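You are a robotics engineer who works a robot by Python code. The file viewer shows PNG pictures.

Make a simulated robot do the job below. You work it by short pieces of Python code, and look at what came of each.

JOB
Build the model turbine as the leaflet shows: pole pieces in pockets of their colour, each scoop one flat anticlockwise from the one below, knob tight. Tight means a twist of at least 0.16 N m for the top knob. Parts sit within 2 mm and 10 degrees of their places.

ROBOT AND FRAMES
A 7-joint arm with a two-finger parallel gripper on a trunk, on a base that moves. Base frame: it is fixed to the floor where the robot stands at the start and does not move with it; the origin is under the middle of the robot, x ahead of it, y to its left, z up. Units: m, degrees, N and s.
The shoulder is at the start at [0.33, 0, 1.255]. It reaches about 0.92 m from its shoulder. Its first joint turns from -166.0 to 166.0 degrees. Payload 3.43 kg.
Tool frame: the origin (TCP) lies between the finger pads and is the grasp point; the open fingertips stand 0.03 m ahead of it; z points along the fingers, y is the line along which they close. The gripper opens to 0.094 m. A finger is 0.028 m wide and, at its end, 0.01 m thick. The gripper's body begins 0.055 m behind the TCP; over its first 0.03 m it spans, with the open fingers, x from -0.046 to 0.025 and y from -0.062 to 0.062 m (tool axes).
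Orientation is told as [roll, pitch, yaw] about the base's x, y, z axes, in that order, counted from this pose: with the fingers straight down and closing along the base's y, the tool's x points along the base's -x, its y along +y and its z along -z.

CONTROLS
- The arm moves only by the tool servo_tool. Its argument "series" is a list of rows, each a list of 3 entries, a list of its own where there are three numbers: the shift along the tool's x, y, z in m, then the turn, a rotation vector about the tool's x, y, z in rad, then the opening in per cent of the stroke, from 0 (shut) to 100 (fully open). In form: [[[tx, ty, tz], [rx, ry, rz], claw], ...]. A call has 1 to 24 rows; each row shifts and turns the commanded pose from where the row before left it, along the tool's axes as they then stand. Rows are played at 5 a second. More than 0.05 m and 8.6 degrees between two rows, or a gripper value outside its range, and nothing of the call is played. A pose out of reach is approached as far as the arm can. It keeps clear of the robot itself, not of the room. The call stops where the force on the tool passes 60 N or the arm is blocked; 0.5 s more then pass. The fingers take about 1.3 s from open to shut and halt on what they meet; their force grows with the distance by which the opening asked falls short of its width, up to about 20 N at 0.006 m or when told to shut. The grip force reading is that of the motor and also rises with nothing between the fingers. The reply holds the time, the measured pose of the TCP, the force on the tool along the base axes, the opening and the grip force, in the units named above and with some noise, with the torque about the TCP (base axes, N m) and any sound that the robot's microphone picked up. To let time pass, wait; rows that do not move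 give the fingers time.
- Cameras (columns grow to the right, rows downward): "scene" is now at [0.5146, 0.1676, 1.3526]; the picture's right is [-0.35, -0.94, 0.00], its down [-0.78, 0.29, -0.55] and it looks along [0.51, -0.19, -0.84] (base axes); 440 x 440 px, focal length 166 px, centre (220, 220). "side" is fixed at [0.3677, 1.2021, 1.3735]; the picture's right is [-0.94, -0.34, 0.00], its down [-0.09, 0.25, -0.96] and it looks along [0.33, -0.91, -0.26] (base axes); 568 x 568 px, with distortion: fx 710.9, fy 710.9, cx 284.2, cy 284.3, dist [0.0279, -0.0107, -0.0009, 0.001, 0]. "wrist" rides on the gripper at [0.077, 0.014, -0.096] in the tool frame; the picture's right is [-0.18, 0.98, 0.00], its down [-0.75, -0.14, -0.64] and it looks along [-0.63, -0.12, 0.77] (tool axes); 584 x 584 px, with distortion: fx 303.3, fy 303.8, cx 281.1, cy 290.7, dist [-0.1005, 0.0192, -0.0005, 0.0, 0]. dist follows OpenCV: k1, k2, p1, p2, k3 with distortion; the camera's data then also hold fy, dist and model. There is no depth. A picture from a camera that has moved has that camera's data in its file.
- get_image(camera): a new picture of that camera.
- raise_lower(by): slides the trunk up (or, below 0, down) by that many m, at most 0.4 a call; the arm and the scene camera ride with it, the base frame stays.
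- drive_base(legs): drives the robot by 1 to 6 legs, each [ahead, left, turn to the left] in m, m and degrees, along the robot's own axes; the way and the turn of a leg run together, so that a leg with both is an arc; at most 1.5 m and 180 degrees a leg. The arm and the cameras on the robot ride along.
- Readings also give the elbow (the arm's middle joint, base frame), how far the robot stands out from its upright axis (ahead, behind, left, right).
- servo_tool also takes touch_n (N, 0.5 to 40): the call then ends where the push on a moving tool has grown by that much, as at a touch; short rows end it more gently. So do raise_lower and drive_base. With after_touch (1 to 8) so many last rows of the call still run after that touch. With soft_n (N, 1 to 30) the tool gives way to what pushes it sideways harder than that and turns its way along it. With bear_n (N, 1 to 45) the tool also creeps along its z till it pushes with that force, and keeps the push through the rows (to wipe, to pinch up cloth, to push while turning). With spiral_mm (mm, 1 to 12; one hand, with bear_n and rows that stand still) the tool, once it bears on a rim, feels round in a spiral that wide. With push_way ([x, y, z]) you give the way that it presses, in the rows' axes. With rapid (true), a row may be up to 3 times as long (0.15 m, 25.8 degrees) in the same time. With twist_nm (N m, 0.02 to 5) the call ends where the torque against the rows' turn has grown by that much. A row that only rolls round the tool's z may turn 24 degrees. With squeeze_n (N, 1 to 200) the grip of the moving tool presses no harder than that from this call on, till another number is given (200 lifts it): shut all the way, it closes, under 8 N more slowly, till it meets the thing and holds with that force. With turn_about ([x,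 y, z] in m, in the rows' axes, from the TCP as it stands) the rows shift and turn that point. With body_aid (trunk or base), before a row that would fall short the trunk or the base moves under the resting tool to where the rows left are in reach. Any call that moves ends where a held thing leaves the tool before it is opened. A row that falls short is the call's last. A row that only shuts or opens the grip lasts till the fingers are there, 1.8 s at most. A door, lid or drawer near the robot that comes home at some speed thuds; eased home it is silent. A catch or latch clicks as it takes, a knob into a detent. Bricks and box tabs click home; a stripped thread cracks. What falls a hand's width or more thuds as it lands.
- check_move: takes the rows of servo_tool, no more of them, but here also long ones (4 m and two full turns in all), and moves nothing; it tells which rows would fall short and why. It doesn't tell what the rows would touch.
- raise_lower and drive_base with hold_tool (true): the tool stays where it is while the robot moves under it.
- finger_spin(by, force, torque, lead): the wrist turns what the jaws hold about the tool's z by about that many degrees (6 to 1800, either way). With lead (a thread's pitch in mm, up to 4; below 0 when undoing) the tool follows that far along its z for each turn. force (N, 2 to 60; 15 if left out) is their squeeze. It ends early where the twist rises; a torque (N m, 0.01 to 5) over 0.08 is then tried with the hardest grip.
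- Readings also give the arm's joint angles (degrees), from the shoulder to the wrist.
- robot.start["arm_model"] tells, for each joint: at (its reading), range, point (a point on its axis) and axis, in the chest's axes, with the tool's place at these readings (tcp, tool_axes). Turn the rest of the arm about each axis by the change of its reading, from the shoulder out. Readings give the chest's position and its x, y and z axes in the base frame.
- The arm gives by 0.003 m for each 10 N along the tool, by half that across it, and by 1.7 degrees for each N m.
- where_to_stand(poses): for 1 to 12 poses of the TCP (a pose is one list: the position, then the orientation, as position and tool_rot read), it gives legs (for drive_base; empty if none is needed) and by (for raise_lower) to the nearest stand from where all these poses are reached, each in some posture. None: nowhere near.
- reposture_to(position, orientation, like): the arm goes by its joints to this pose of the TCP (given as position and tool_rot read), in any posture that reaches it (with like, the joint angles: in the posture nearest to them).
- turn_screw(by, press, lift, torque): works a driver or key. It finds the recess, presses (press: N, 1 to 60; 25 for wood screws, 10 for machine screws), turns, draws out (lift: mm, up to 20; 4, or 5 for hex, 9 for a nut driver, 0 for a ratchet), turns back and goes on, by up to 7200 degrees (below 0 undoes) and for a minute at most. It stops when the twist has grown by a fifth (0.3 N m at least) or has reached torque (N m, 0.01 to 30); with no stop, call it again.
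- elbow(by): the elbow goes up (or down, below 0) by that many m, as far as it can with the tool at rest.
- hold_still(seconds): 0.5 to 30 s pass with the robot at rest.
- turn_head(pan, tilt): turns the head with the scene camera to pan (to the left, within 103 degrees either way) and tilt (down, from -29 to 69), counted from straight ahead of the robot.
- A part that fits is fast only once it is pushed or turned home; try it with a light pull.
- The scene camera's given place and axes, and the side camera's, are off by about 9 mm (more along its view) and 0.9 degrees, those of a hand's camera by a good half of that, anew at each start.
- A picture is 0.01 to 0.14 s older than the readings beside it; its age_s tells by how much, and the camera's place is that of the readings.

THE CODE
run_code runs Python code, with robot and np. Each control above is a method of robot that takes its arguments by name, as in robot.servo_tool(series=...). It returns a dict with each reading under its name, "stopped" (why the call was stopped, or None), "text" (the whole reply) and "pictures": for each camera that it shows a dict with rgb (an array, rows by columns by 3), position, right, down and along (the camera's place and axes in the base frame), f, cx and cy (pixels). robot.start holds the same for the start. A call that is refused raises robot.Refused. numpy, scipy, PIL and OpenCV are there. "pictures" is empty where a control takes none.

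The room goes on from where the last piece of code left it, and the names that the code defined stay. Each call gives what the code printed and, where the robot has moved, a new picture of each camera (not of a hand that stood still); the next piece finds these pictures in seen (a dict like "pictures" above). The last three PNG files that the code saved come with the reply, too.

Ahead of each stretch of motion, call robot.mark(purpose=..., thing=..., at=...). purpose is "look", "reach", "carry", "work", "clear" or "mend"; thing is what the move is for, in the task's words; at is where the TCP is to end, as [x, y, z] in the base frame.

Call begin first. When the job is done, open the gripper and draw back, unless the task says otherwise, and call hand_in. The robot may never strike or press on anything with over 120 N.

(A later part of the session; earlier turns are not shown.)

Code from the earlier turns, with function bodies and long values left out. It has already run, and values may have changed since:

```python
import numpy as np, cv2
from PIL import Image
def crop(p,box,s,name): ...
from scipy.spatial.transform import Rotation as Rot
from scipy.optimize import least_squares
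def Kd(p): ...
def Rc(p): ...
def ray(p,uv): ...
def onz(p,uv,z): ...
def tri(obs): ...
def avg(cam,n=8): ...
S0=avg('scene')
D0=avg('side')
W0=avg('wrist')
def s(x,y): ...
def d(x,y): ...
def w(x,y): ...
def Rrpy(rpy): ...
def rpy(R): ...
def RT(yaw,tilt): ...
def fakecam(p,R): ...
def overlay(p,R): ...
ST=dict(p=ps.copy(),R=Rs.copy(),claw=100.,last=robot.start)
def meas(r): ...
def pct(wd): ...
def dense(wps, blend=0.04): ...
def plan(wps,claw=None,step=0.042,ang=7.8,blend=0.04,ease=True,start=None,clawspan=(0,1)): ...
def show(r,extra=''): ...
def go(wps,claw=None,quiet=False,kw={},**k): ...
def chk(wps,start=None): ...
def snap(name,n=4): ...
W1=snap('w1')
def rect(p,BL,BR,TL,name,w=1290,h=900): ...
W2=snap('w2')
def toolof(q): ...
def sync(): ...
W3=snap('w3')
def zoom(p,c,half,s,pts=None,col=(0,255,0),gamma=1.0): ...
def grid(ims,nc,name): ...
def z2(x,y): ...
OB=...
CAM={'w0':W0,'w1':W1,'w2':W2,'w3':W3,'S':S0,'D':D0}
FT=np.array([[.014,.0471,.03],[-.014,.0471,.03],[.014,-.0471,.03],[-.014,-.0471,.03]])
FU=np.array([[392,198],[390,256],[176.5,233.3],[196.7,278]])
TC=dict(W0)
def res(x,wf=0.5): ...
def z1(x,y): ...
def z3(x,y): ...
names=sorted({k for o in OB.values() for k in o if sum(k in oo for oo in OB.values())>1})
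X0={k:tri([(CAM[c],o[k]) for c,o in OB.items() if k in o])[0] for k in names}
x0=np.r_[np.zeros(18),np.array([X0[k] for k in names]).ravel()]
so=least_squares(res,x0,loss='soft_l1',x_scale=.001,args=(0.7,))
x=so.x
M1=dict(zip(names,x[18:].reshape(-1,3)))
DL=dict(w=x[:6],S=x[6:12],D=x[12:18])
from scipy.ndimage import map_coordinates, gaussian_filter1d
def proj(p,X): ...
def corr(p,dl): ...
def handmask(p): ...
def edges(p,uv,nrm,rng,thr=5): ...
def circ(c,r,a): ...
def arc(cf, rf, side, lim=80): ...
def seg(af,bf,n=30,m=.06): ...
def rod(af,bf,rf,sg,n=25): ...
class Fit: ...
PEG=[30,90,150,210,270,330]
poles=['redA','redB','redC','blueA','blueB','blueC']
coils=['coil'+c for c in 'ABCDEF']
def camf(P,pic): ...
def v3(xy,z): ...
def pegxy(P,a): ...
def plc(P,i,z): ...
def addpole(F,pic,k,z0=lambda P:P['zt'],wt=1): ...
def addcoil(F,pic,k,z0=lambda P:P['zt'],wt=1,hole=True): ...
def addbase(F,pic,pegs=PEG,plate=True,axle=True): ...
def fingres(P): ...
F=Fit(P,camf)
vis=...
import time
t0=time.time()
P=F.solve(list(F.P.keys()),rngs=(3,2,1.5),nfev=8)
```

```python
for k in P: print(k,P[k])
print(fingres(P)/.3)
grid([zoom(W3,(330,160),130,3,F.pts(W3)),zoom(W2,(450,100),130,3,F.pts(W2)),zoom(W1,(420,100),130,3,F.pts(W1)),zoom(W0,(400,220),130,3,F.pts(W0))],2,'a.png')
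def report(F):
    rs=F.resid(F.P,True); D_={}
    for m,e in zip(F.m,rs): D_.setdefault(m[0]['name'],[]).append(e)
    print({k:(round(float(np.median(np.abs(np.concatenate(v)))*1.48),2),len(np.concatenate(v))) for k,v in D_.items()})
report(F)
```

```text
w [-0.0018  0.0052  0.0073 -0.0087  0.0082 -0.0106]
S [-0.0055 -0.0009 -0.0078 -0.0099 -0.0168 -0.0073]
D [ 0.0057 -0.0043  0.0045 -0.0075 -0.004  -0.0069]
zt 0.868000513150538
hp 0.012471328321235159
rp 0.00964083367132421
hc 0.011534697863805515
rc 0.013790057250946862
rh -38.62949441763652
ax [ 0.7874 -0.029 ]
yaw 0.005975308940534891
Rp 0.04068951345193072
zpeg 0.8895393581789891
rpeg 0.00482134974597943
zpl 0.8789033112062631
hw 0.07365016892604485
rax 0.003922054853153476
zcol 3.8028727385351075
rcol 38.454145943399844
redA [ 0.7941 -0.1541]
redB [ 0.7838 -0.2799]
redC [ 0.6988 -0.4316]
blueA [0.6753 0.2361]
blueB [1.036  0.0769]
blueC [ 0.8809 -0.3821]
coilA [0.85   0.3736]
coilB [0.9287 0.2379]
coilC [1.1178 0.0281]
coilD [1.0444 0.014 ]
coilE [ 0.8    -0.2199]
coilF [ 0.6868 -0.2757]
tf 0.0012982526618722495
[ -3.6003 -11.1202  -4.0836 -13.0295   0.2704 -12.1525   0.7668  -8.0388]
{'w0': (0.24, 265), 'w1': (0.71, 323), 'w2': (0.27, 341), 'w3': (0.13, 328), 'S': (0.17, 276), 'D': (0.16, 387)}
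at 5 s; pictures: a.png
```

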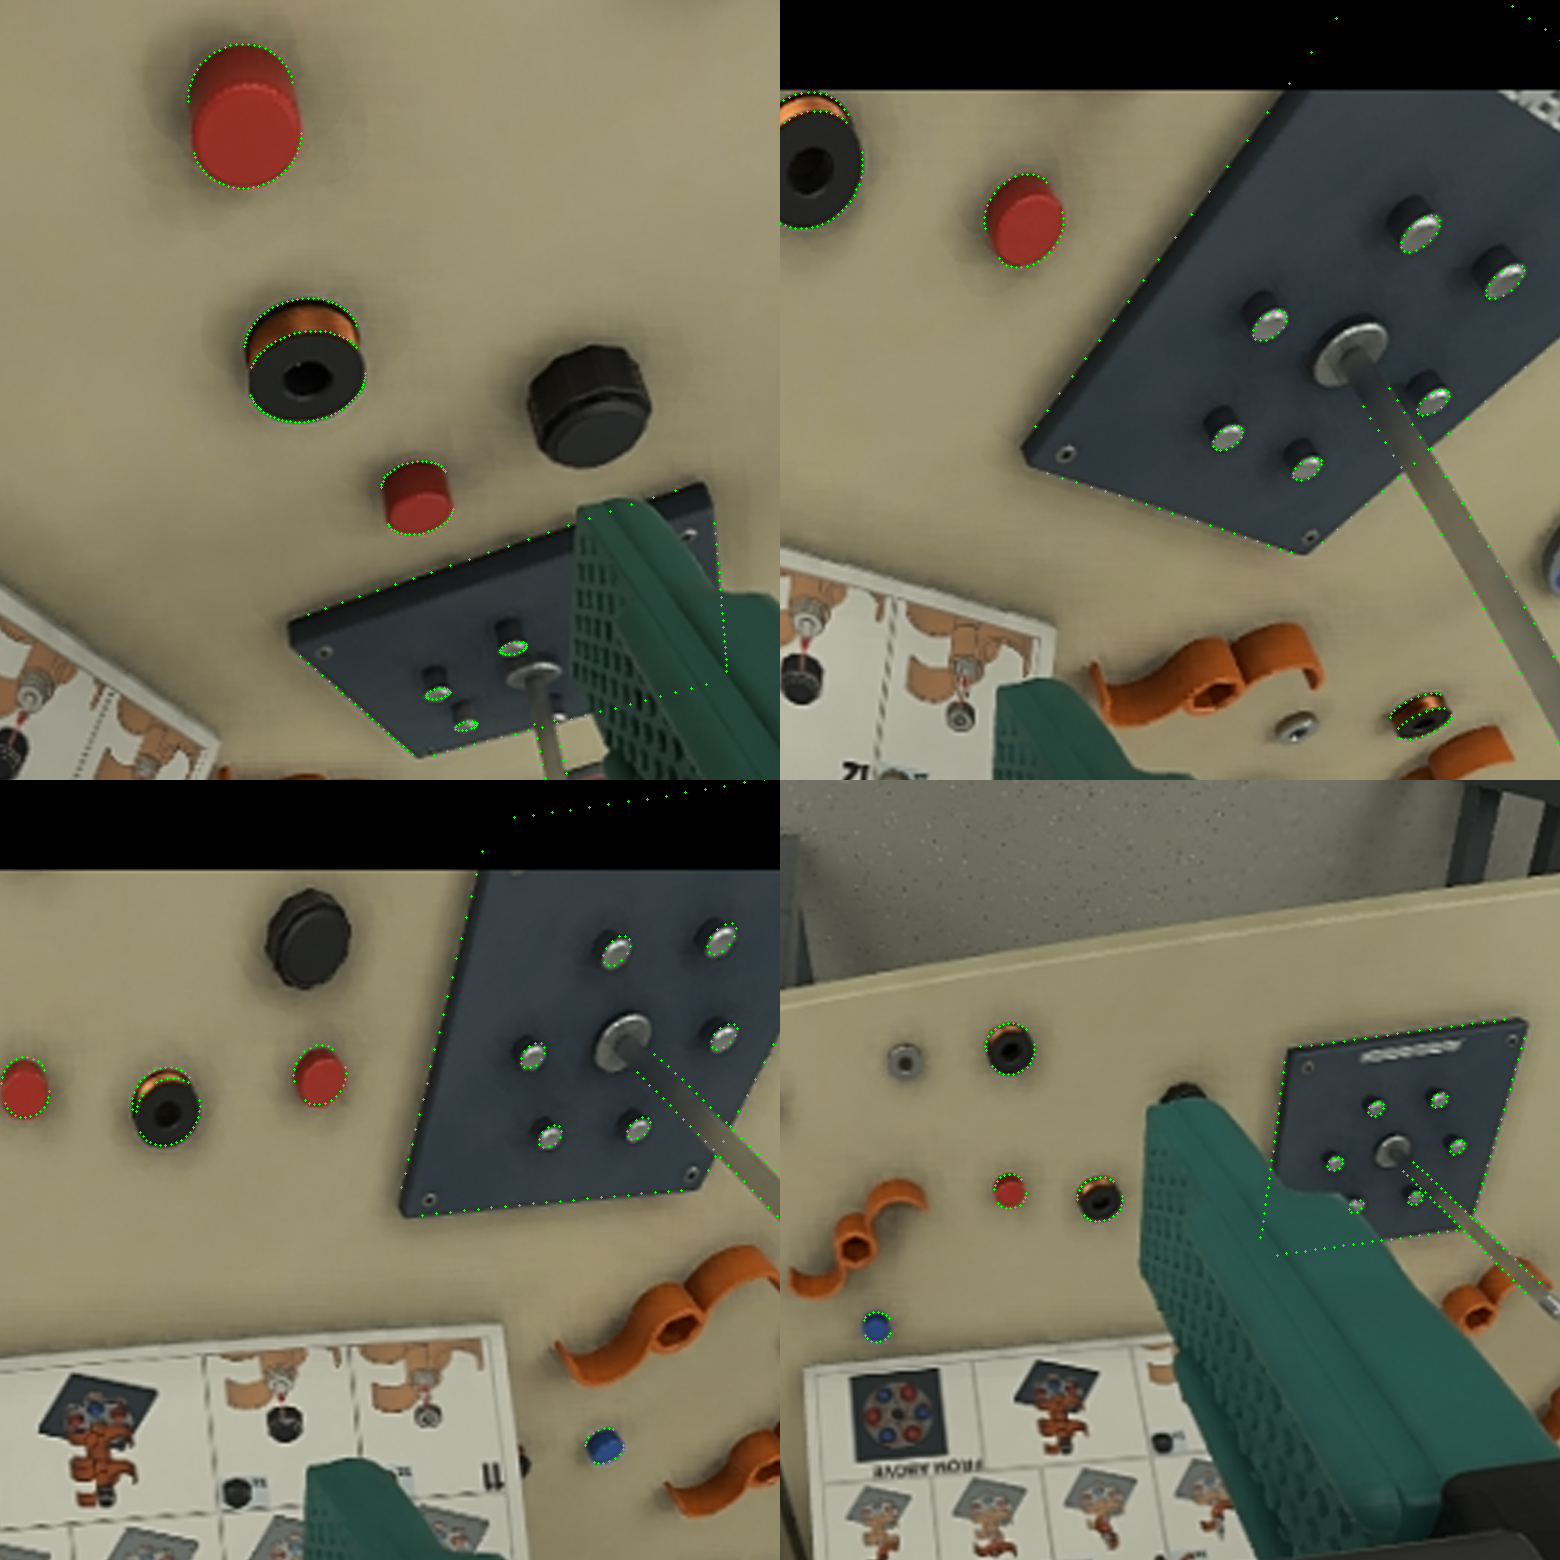

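```python
for k in('rh','zcol','rcol'): F.P.pop(k,None)
def camf(P,pic):
    dl=P[pic['name'][0]]
    if 'e'+pic['name'] in P: dl=dl+P['e'+pic['name']]
    return corr(pic,dl)
F.camf=camf
WP=['w0','w1','w2','w3']
for c in WP: F.P['e'+c]=np.zeros(6)
F.P['w']=DL['w'].copy()
for k in('zt','zpeg','zpl'): F.P[k]=F.P[k]-0.005
F.P['S']=F.P['S']+np.r_[np.array([0,0,-.005])@Rc(S0),0,0,0];F.P['D']=F.P['D']+np.r_[np.array([0,0,-.005])@Rc(D0),0,0,0]
F.extra=lambda P:np.r_[fingres(P)*.5,P['w']/np.r_[[.01]*3,[.02]*3],P['S']/.03,P['D']/.03,np.concatenate([P['e'+c]/np.r_[[.001]*3,[.002]*3]*.25 for c in WP])]
t0=time.time();P=F.solve(list(F.P.keys()),rngs=(3,1.5),nfev=10);print(time.time()-t0,F.rms,F.n);report(F)
for k in P: print(k,P[k],F.sd[k] if F.sd else '')
print(fingres(P)/.3)
```

```text
29.037641763687134 0.11944358500092088 1972
{'w0': (0.14, 265), 'w1': (0.15, 325), 'w2': (0.11, 339), 'w3': (0.14, 329), 'S': (0.18, 276), 'D': (0.15, 388)}
w [-0.0018 -0.0002  0.0089 -0.0082  0.0045 -0.0075] [0.0011 0.001  0.002  0.0022 0.0047 0.0031]
S [-0.0095  0.0017 -0.0049 -0.0116 -0.0143 -0.0031] [0.0031 0.0028 0.003  0.003  0.0034 0.0043]
D [-0.0034  0.0026 -0.0022 -0.0073  0.0016 -0.006 ] [0.0077 0.0027 0.0085 0.0009 0.0049 0.0016]
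zt 0.860679134960548 [0.0026]
hp 0.01245867031683429 [0.0002]
rp 0.0097379235375917 [0.0001]
hc 0.011592721854112954 [0.0002]
rc 0.01391732102572173 [0.0001]
ax [ 0.7881 -0.0271] [0.002  0.0019]
yaw 0.00018380516324048644 [0.0053]
Rp 0.040898160943180766 [0.0002]
zpeg 0.8825362888312687 [0.0025]
rpeg 0.0048239689872222906 [0.0001]
zpl 0.8719191696099757 [0.0025]
hw 0.07400155230351081 [0.0004]
rax 0.0039444890482288174 [0.]
redA [ 0.7942 -0.153 ] [0.0017 0.0015]
redB [ 0.7832 -0.2798] [0.0017 0.0013]
redC [ 0.6965 -0.4313] [0.0019 0.0017]
blueA [0.6769 0.24  ] [0.003  0.0031]
blueB [1.0376 0.0781] [0.0029 0.0029]
blueC [ 0.8804 -0.383 ] [0.002  0.0016]
coilA [0.8531 0.3775] [0.0036 0.0039]
coilB [0.9316 0.2409] [0.0031 0.0034]
coilC [1.1204 0.0288] [0.0031 0.0031]
coilD [1.0465 0.015 ] [0.0028 0.0028]
coilE [ 0.7998 -0.2194] [0.0017 0.0014]
coilF [ 0.6862 -0.2746] [0.0017 0.0014]
tf 0.0012536408628285288 [0.0002]
ew0 [ 0.0012  0.001   0.0006 -0.0002  0.0011  0.0002] [0.0019 0.0016 0.0016 0.0023 0.0024 0.0022]
ew1 [ 0.      0.     -0.0002  0.0014  0.0007  0.0002] [0.0012 0.0011 0.0011 0.0023 0.002  0.0018]
ew2 [-0.0001  0.0001 -0.0003 -0.0002 -0.0003  0.0003] [0.001  0.0011 0.0011 0.0022 0.0019 0.0019]
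ew3 [ 0.0003 -0.0008 -0.0006 -0.0015 -0.0003 -0.0008] [0.0013 0.0015 0.0014 0.0025 0.0021 0.0022]
[-1.1662  0.1921 -1.8105 -2.2581 -0.0606 -0.3449  1.0214  2.9725]
at 5 s; pictures: none, as the robot has not moved
```

```python
G={k:v.copy() for k,v in P.items()}
FCAL=F
LC=np.array([0.014,0,0.03])
def dirv(yaw): return np.array([np.cos(np.radians(yaw)),np.sin(np.radians(yaw)),0])
def gpose(xy,zlow,yaw,tilt,front=0.005):
    R=RT(yaw,tilt); L=v3(xy,zlow)-front*dirv(yaw); return L-R@LC,R
UP=np.array([0,0,1.])
sync()
pg,Rg=gpose(G['coilE'],G['zt']+0.0015,90,30); print(pg)
r=go([(pg+0.025*UP,Rg)],claw=pct(0.046))
W4=snap('w4'); p,R=toolof(W4); print(p-(pg+0.025*UP),rpy(R))
```

```text
[ 0.7998 -0.2272  0.8952]
t=6.8 p=[0.8007, -0.2272, 0.9184] rot=[0.1, -29.7, 90.1] F=[-0.3, -1.4, 0.2] T=[0.01, -0.02, -0.02] w=0.0461 ff=0.0 q=[74.7, 71.0, -89.6, 90.6, 99.9, -82.7, -76.0] stop=None err mm=[ 0.9  0.  -1.8] deg=[-0.3   0.09  0.15]
[ 0.0007  0.0008 -0.0013] [  0.0682 -29.9238  89.9663]
at 7 s; pictures: scene, wrist, side
```

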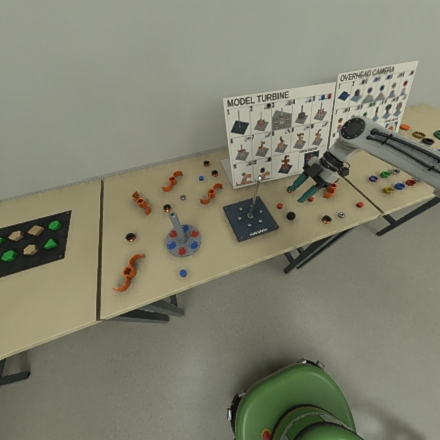

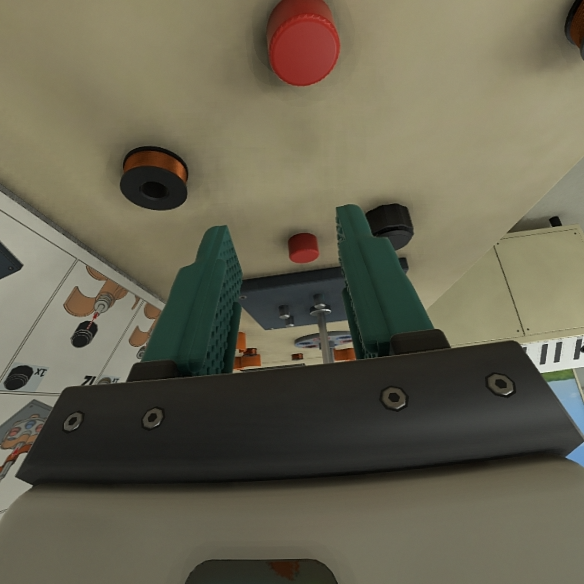

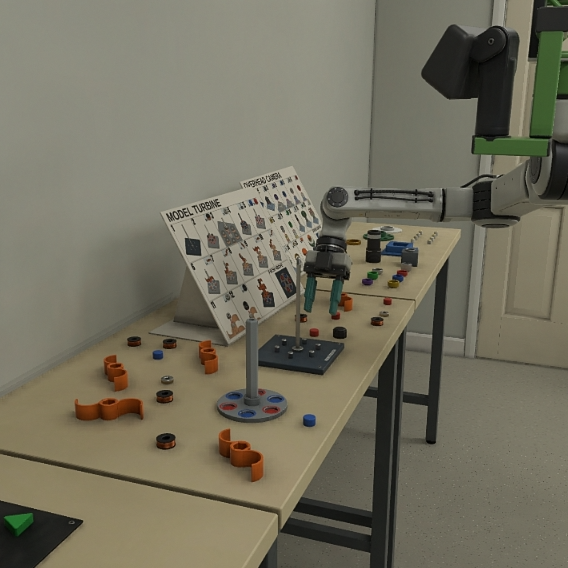

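```python
D4=avg('side',6);S4=avg('scene',6);D4['name']='D4';S4['name']='S4'
print(r['text'])
cD=corr(D0,G['D']); cW=corr(W4,G['w'])
tips=np.array([[x,y,.03] for x in(.014,-.014) for y in(.023,-.023)])@R.T+p
print(tips)
grid([zoom(D0,(330,320),70,6),zoom(D4,(330,320),70,6,proj(cD,tips)),zoom(S0,(295,200),52,8),zoom(S4,(295,200),52,8)],2,'a.png')
print(onz(cW,(154,188),G['zt']+G['hc']), tri([(cW,(154,188)),(cD,(303,316))]))
print({k:proj(cW,v3(G[k],G['zt']+.012)) for k in('redA','redB','coilE','coilF')})
df=np.abs(D4['rgb'].astype(int)-D0['rgb']).max(2); Image.fromarray(np.clip(df*4,0,255).astype(np.uint8)).resize((1136,1136)).save('b.png')
```

```text
t: 6.8
position: [0.8007, -0.2272, 0.9184]
tool_rot: [0.1, -29.7, 90.1]
force: [-0.3, -1.4, 0.2]
ft_torque: [0.01, -0.02, -0.02]
width: 0.0461
finger_force: 0.0
joint angles: [74.7, 71.0, -89.6, 90.6, 99.9, -82.7, -76.0]
elbow: [0.4579, -0.3256, 1.1373]
joints allow a turn about the tool's z of: [280.0, -90.0]
trunk travel left (down, up): [-0.45, 0.16]
robot x, y, heading: [0.0018, -0.0, 0.0]
stands out: [0.849, 0.45, 0.29, 0.403]
chest position: [0.3301, -0.0004, 1.2567]
chest axes: [[1.0, 0.0, -0.0002], [0.0, 1.0, 0.0001], [0.0002, -0.0001, 1.0]]
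head pan, tilt: [-20.6, 56.6]
[[ 0.7774 -0.2236  0.8859]
 [ 0.8234 -0.2236  0.8859]
 [ 0.7774 -0.1994  0.8999]
 [ 0.8234 -0.1994  0.8999]]
[ 0.8507 -0.2394  0.8723] (array([ 0.8488, -0.2399,  0.8713]), [array([ 3.7, -3.3]), array([-0.7, -0.6])])
{'redA': array([304.078 , 256.7167]), 'redB': array([304.7938,  54.6845]), 'coilE': array([279.8832, 195.9332]), 'coilF': array([655.6937,  10.9399])}
at 7 s; pictures: a.png, b.png
```

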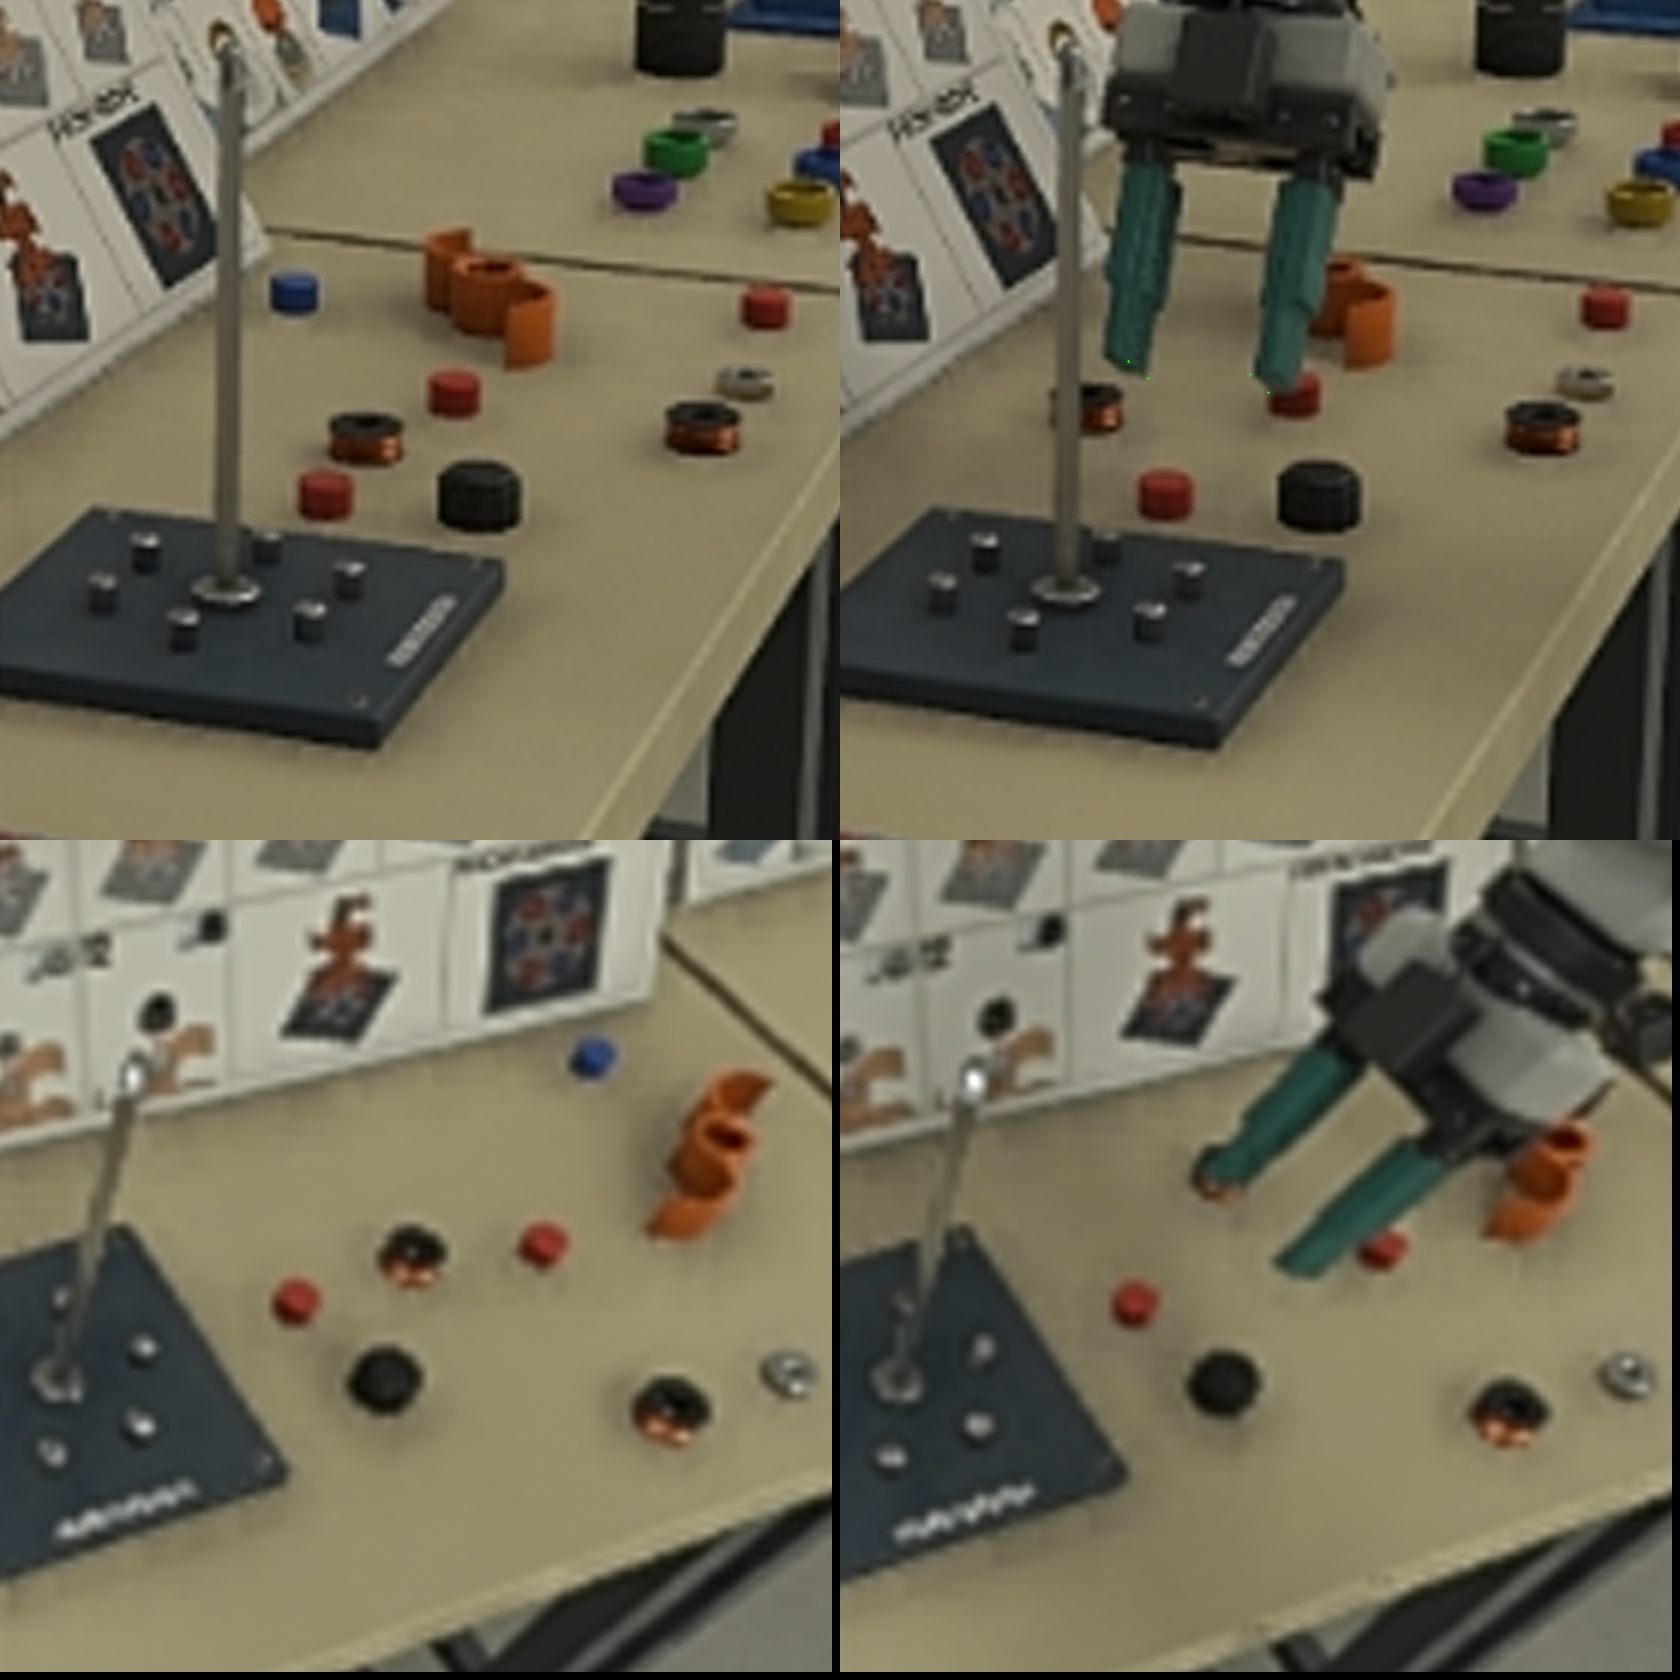

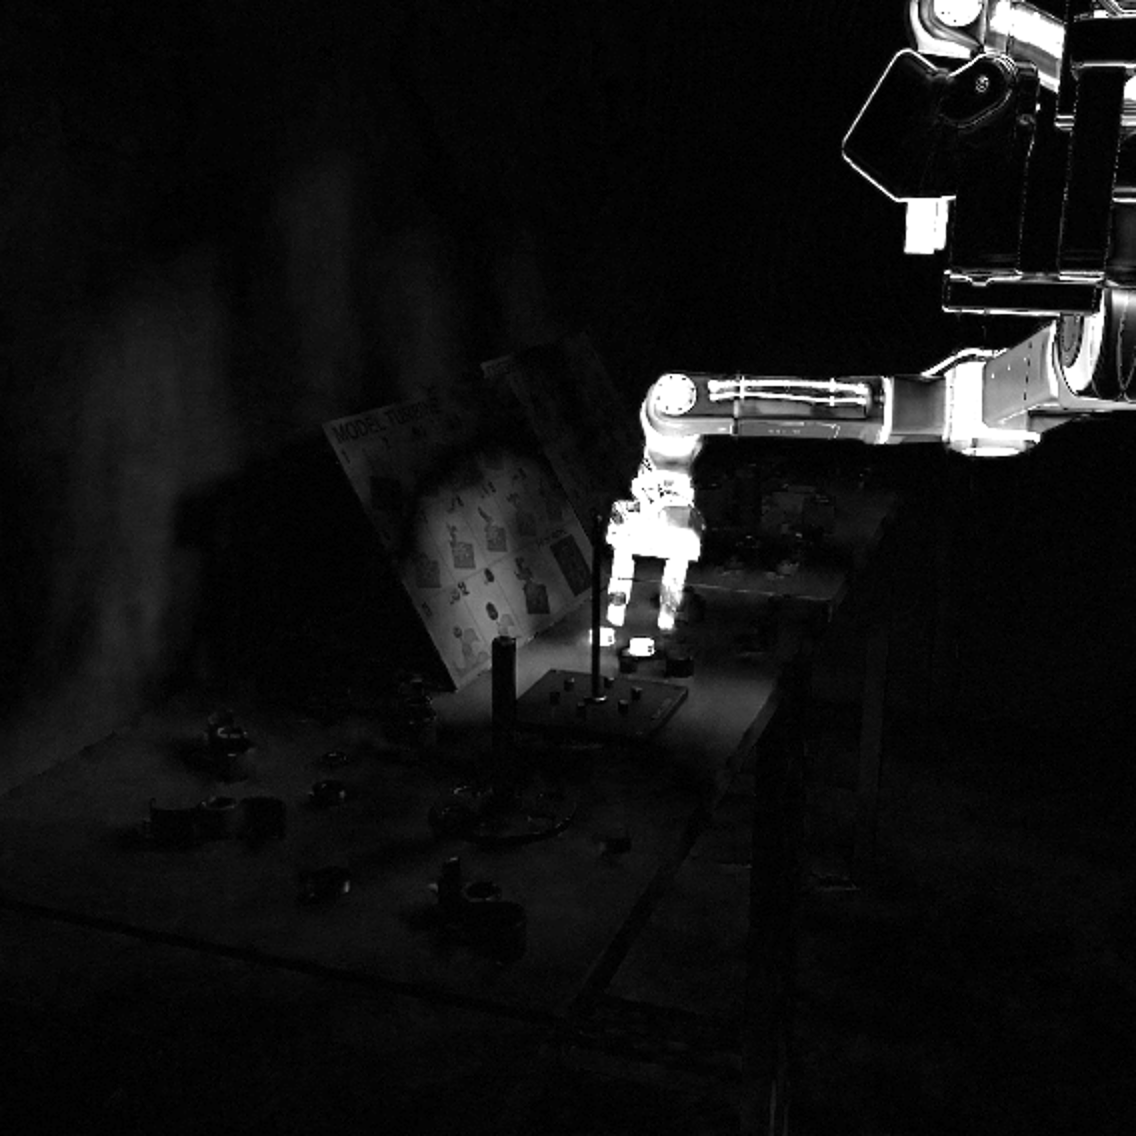

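```python
F=FCAL
F.P['coilE2']=np.array([0.849,-0.2405]);F.P['ew4']=np.zeros(6);WP=['w0','w1','w2','w3','w4']
# first bring this picture in alone
F4=Fit(F.P,camf)
for FF in(F,F4):
    addpole(FF,W4,'redA');addpole(FF,W4,'redB');addcoil(FF,W4,'coilE2')
    FF.add(W4,seg(lambda P:plc(P,2,P['zt']),lambda P:plc(P,3,P['zt']),40),.7,'plate')
    FF.add(W4,seg(lambda P:plc(P,0,P['zpl']),lambda P:plc(P,1,P['zpl']),40),.7,'plate')
    for sg in(1,-1): FF.add(W4,rod(lambda P:v3(P['ax'],.9),lambda P:v3(P['ax'],.93),lambda P:P['rax'],sg),.7,'axle')
addcoil(F4,D4,'coilE2',hole=False)
F4.extra=lambda P:P['ew4']/np.r_[[.002]*3,[.003]*3]*.25
P4=F4.solve(['ew4','coilE2'],rngs=(6,4,2,1.5));print(P4['ew4'],P4['coilE2'],F4.rms)
grid([zoom(W4,(270,170),170,3,F4.pts(W4))],1,'a.png')
grid([zoom(W4,(220,265),55,8),zoom(W4,(360,250),55,8)],2,'b.png')
```

```text
[ 0.      0.0005  0.     -0.0003  0.0008  0.0004] [ 0.8518 -0.2371] 0.15424109595107222
at 7 s; pictures: a.png, b.png
```

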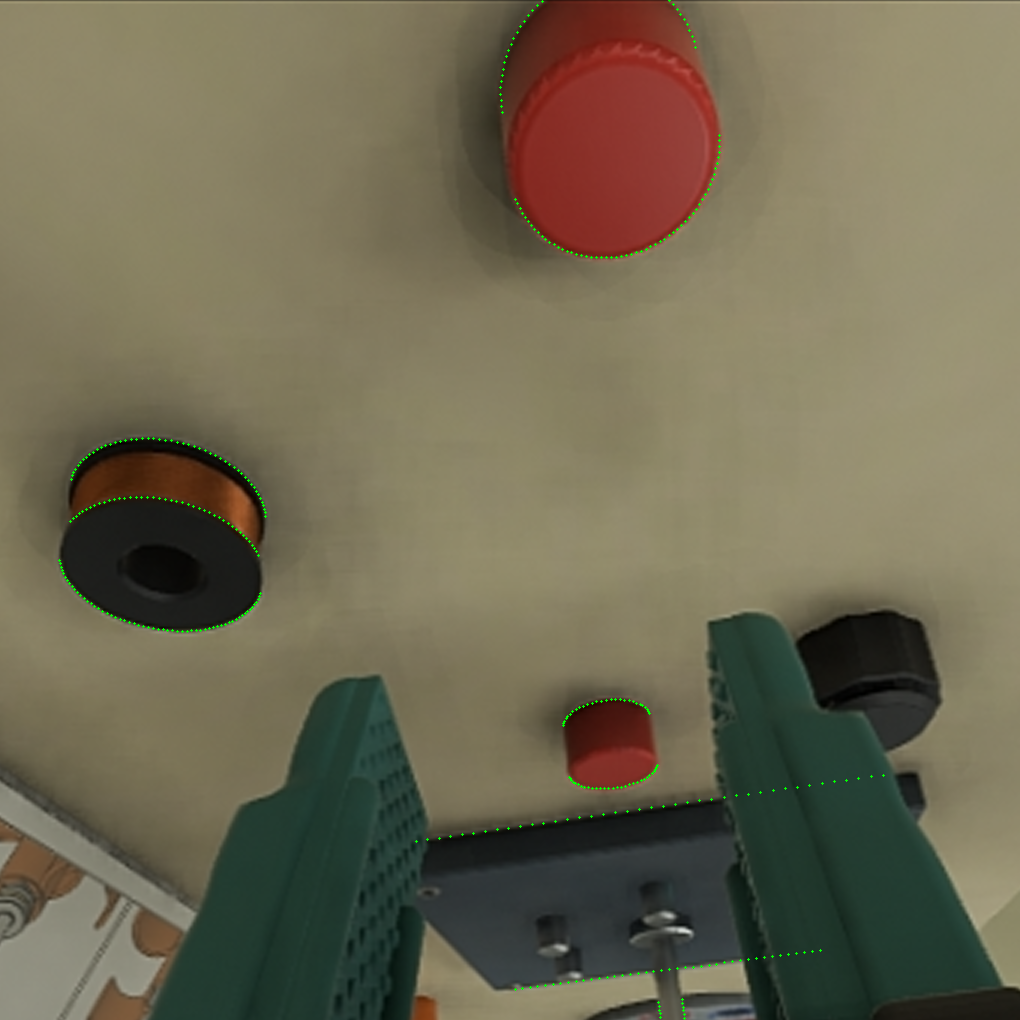

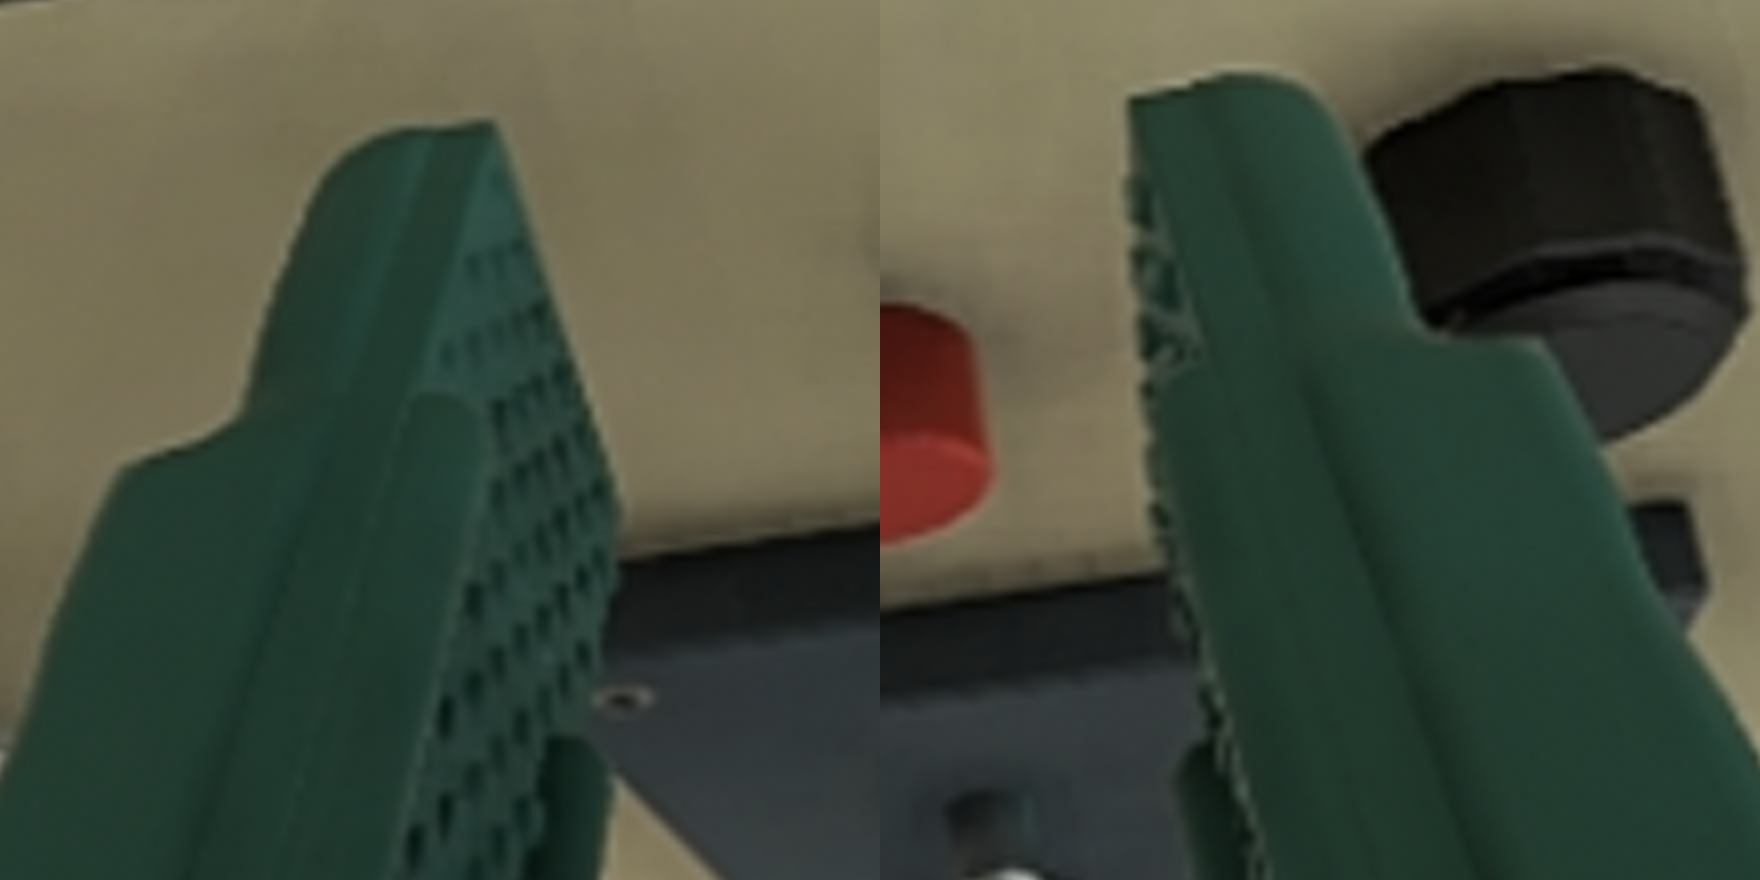

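```python
F.P.update(ew4=P4['ew4'],coilE2=P4['coilE2'],fw=np.array(.014),fz=np.array(.03),fg=np.array(0.))
FO=[(0.0942,1,1,(392,198)),(0.0942,1,-1,(176.5,233.3)),(0.0942,-1,-1,(196.7,278)),(0.0461,1,1,(335.4,206.8)),(0.0461,1,-1,(226.6,224.7)),(0.0461,-1,-1,(242.3,273.9))]
def fingres(P):
    X=np.array([[sx*P['fw'],sy*(wd/2+P['fg']),P['fz']] for wd,sx,sy,u in FO])
    return np.r_[(proj(corr(TC,P['w']),X)-np.array([f[3] for f in FO])).ravel()*.4,(P['fw']-.014)/.0005*.2,(P['fz']-.03)/.0005*.2,P['fg']/.0005*.2]
F.extra=lambda P:np.r_[fingres(P),P['w']/np.r_[[.01]*3,[.02]*3],P['S']/.03,P['D']/.03,np.concatenate([P['e'+c]/np.r_[[.0007]*3,[.0015]*3]*.25 for c in WP])]
P=F.solve(list(F.P.keys()),rngs=(1.5,),nfev=15);print(F.rms,F.n);report(F)
for k in P: 
    if k[:3] not in('red','blu','coi') or k=='coilE2': print(k,P[k])
print(fingres(P)/.4)
G={k:v.copy() for k,v in P.items()}
```

```text
0.1241583925584978 2380
{'w0': (0.15, 268), 'w1': (0.16, 327), 'w2': (0.13, 344), 'w3': (0.13, 330), 'S': (0.18, 276), 'D': (0.15, 391), 'w4': (0.16, 381)}
w [-0.0019  0.0002  0.008  -0.0083  0.0043 -0.007 ]
S [-0.0103  0.0016 -0.0063 -0.0117 -0.014  -0.0027]
D [-0.0042  0.0024 -0.0057 -0.0073  0.002  -0.0058]
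zt 0.8606005168055555
hp 0.012569611314416654
rp 0.009748028564410658
hc 0.011775124871256967
rc 0.013902335026447128
ax [ 0.7882 -0.0269]
yaw -0.0004013812537787
Rp 0.040974968229169816
zpeg 0.882459517139806
rpeg 0.004813736425455458
zpl 0.8718284781585369
hw 0.07418040869141102
rax 0.003970087028046017
tf 0.0013561916097671084
ew0 [ 0.0006  0.0006  0.0003 -0.0004  0.0012  0.0002]
ew1 [-0.0003  0.0001 -0.0001  0.0013  0.0006  0.0001]
ew2 [-0.0004  0.0001  0.0001 -0.0003 -0.0003  0.0002]
ew3 [ 0.0003 -0.0009 -0.0004 -0.0009 -0.0007 -0.0007]
coilE2 [ 0.8519 -0.2374]
ew4 [ 0.0002  0.0001  0.0004  0.      0.0001 -0.0002]
fw 0.013728410386423173
fz 0.02994915365923494
fg 0.00077868977336056
[ 0.1072  0.2391 -0.5064  0.0612  0.1137  2.131  -0.2418 -0.0484  0.0661
 -0.2637  0.1687 -0.4954 -0.2716 -0.0508  0.7787]
at 7 s; pictures: none, as the robot has not moved
```

```python
def cam0(P,pic):
    dl=P[pic['name'][0]]
    return corr(pic,dl+P['e']) if ('e' in P and pic['name'][0]=='w') else corr(pic,dl)
def locate(pic,kind,xy,z0=None,zsd=0.0007,rngs=(8,5,3,1.5),name='a.png',half=70,zs=6):
    P=dict(G);P['o']=np.array(xy[:2],float);P['oz']=np.array(G['zt'] if z0 is None else z0,float);zz=float(P['oz'])
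    Fq=Fit(P,cam0); ADD[kind](Fq,pic,'o',z0=lambda P:P['oz'])
    Fq.extra=lambda P:np.atleast_1d((P['oz']-zz)/zsd*1.5)
    P=Fq.solve(['o','oz'],rngs=rngs); X=v3(P['o'],P['oz'])
    print(f"{kind} at {X} shift mm {np.round((X-v3(xy,zz))*1e3,1)} rms {Fq.rms:.2f} n {Fq.n}")
    if name: grid([zoom(pic,proj(cam0(P,pic),X),half,zs,Fq.pts(pic),gamma=.7)],1,name)
    return X
ADD=dict(coil=addcoil,pole=addpole)
pg,Rg=gpose(G['coilE2'],G['zt']+0.0015,90,30)
robot.mark(purpose='reach',thing='coil',at=pg.tolist())
sync()
r=go([(pg+0.02*UP,Rg)])
W5=snap('w5'); p,R=toolof(W5); print(p-(pg+0.02*UP),rpy(R))
Xo=locate(W5,'coil',G['coilE2'])
```

```text
t=7.8 p=[0.8499, -0.2465, 0.9147] rot=[-0.4, -29.7, 90.3] F=[0.6, 0.5, -0.3] T=[0.01, -0.02, 0.0] w=0.0461 ff=0.1 q=[65.3, 71.5, -85.6, 74.2, 100.6, -84.7, -83.4] stop=None err mm=[-2.  -1.2 -0.4] deg=[-0.3  -0.35  0.1 ]
[-0.0011 -0.      0.0011] [ -0.5087 -29.956   90.1458]
coil at [ 0.8533 -0.2366  0.8618] shift mm [1.4 0.7 1.2] rms 0.14 n 152
at 8 s; pictures: scene, wrist, side, a.png
```

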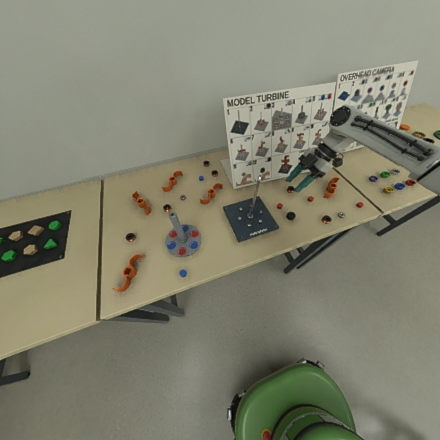

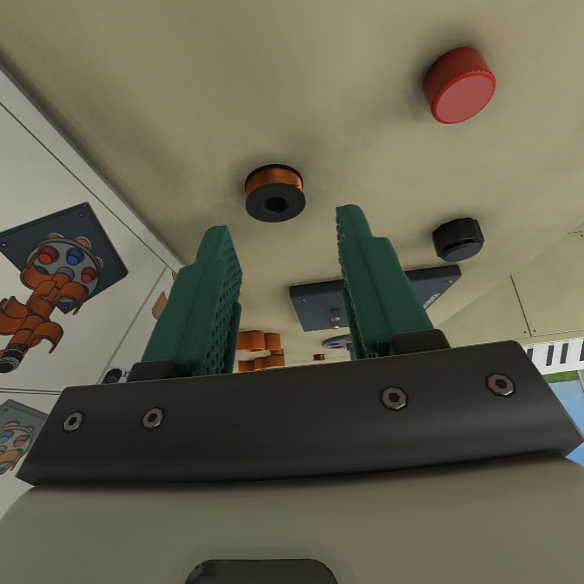

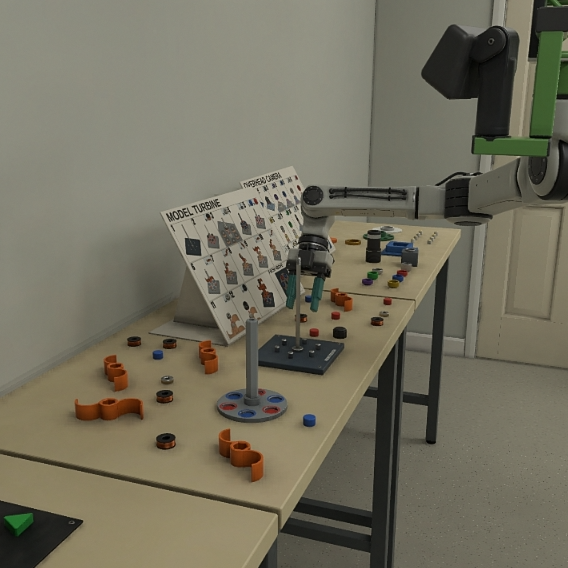

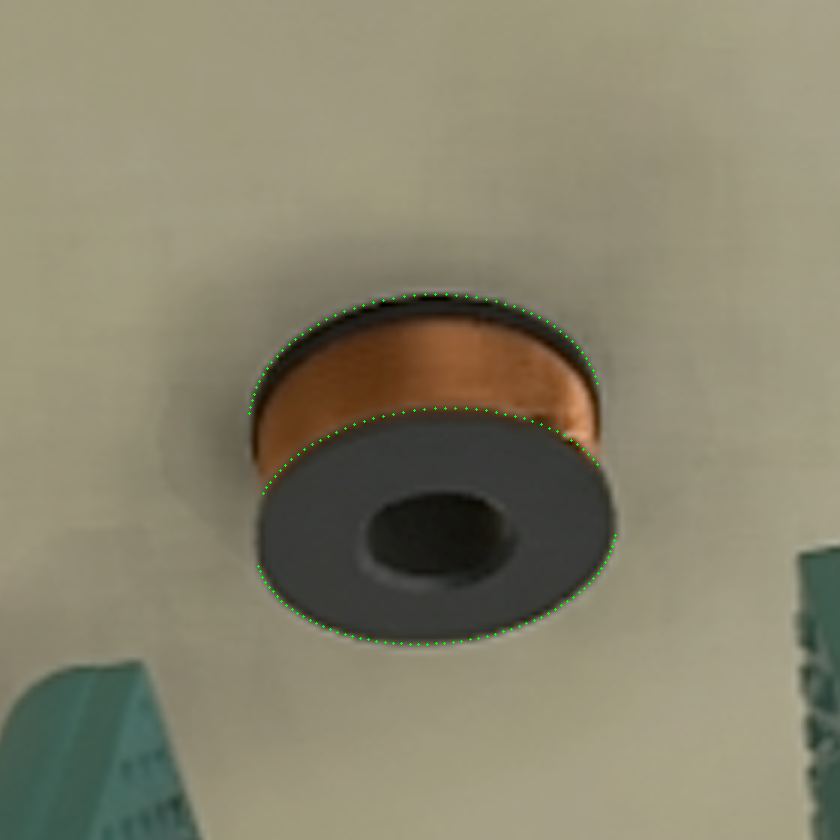

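```python
def grip(pc=0,n=1,quiet=False,**kw):
    r=robot.servo_tool(series=[[[0,0,0],[0,0,0],float(pc)]]*n,**kw); ST['claw']=float(pc); ST['last']=r
    if not quiet: show(r)
    return r
def sounds(r):
    return [l for l in r['text'].split('\n') if not any(l.startswith(k) for k in('t:','position','tool_rot','force:','ft_t','width','finger_f','joint','elbow','trunk t','robot x','stands','chest','head'))]
pg,Rg=gpose(Xo,Xo[2]+0.0015,90,30)
sync()
r=go([(pg,Rg)],kw=dict(touch_n=4),step=.01); print(sounds(r))
p,R=sync(); print(p-pg,rpy(R))
if not r['stopped']:
    r=grip(0); print(sounds(r))
W6=snap('w6'); p,R=toolof(W6); print(p-pg,rpy(R))
Xh=locate(W6,'coil',Xo,z0=Xo[2])
```

```text
t=9.2 p=[0.8536, -0.2467, 0.8959] rot=[0.2, -29.9, 89.9] F=[0.0, 0.2, 0.0] T=[0.03, 0.01, 0.0] w=0.0461 ff=0.0 q=[63.7, 70.1, -85.7, 70.8, 99.8, -84.4, -85.3] stop=None err mm=[ 0.3 -2.2 -0.4] deg=[-0.1   0.17 -0.  ]
[]
[-0.     -0.0023 -0.0003] [  0.0453 -30.1091  90.0029]
t=10.3 p=[0.8539, -0.2459, 0.8967] rot=[0.2, -29.9, 89.9] F=[0.4, 0.6, 0.3] T=[0.02, 0.02, 0.03] w=0.0268 ff=19.7 q=[63.7, 70.1, -85.7, 71.0, 99.7, -84.4, -85.1] stop=None 
['mean force: [0.01, -0.06, 0.11]']
[ 0.0005 -0.0012  0.0006] [  0.1051 -29.9952  89.8516]
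coil at [ 0.8538 -0.237   0.8617] shift mm [ 0.5 -0.4 -0.2] rms 0.13 n 151
at 10 s; pictures: scene, wrist, side, a.png
```

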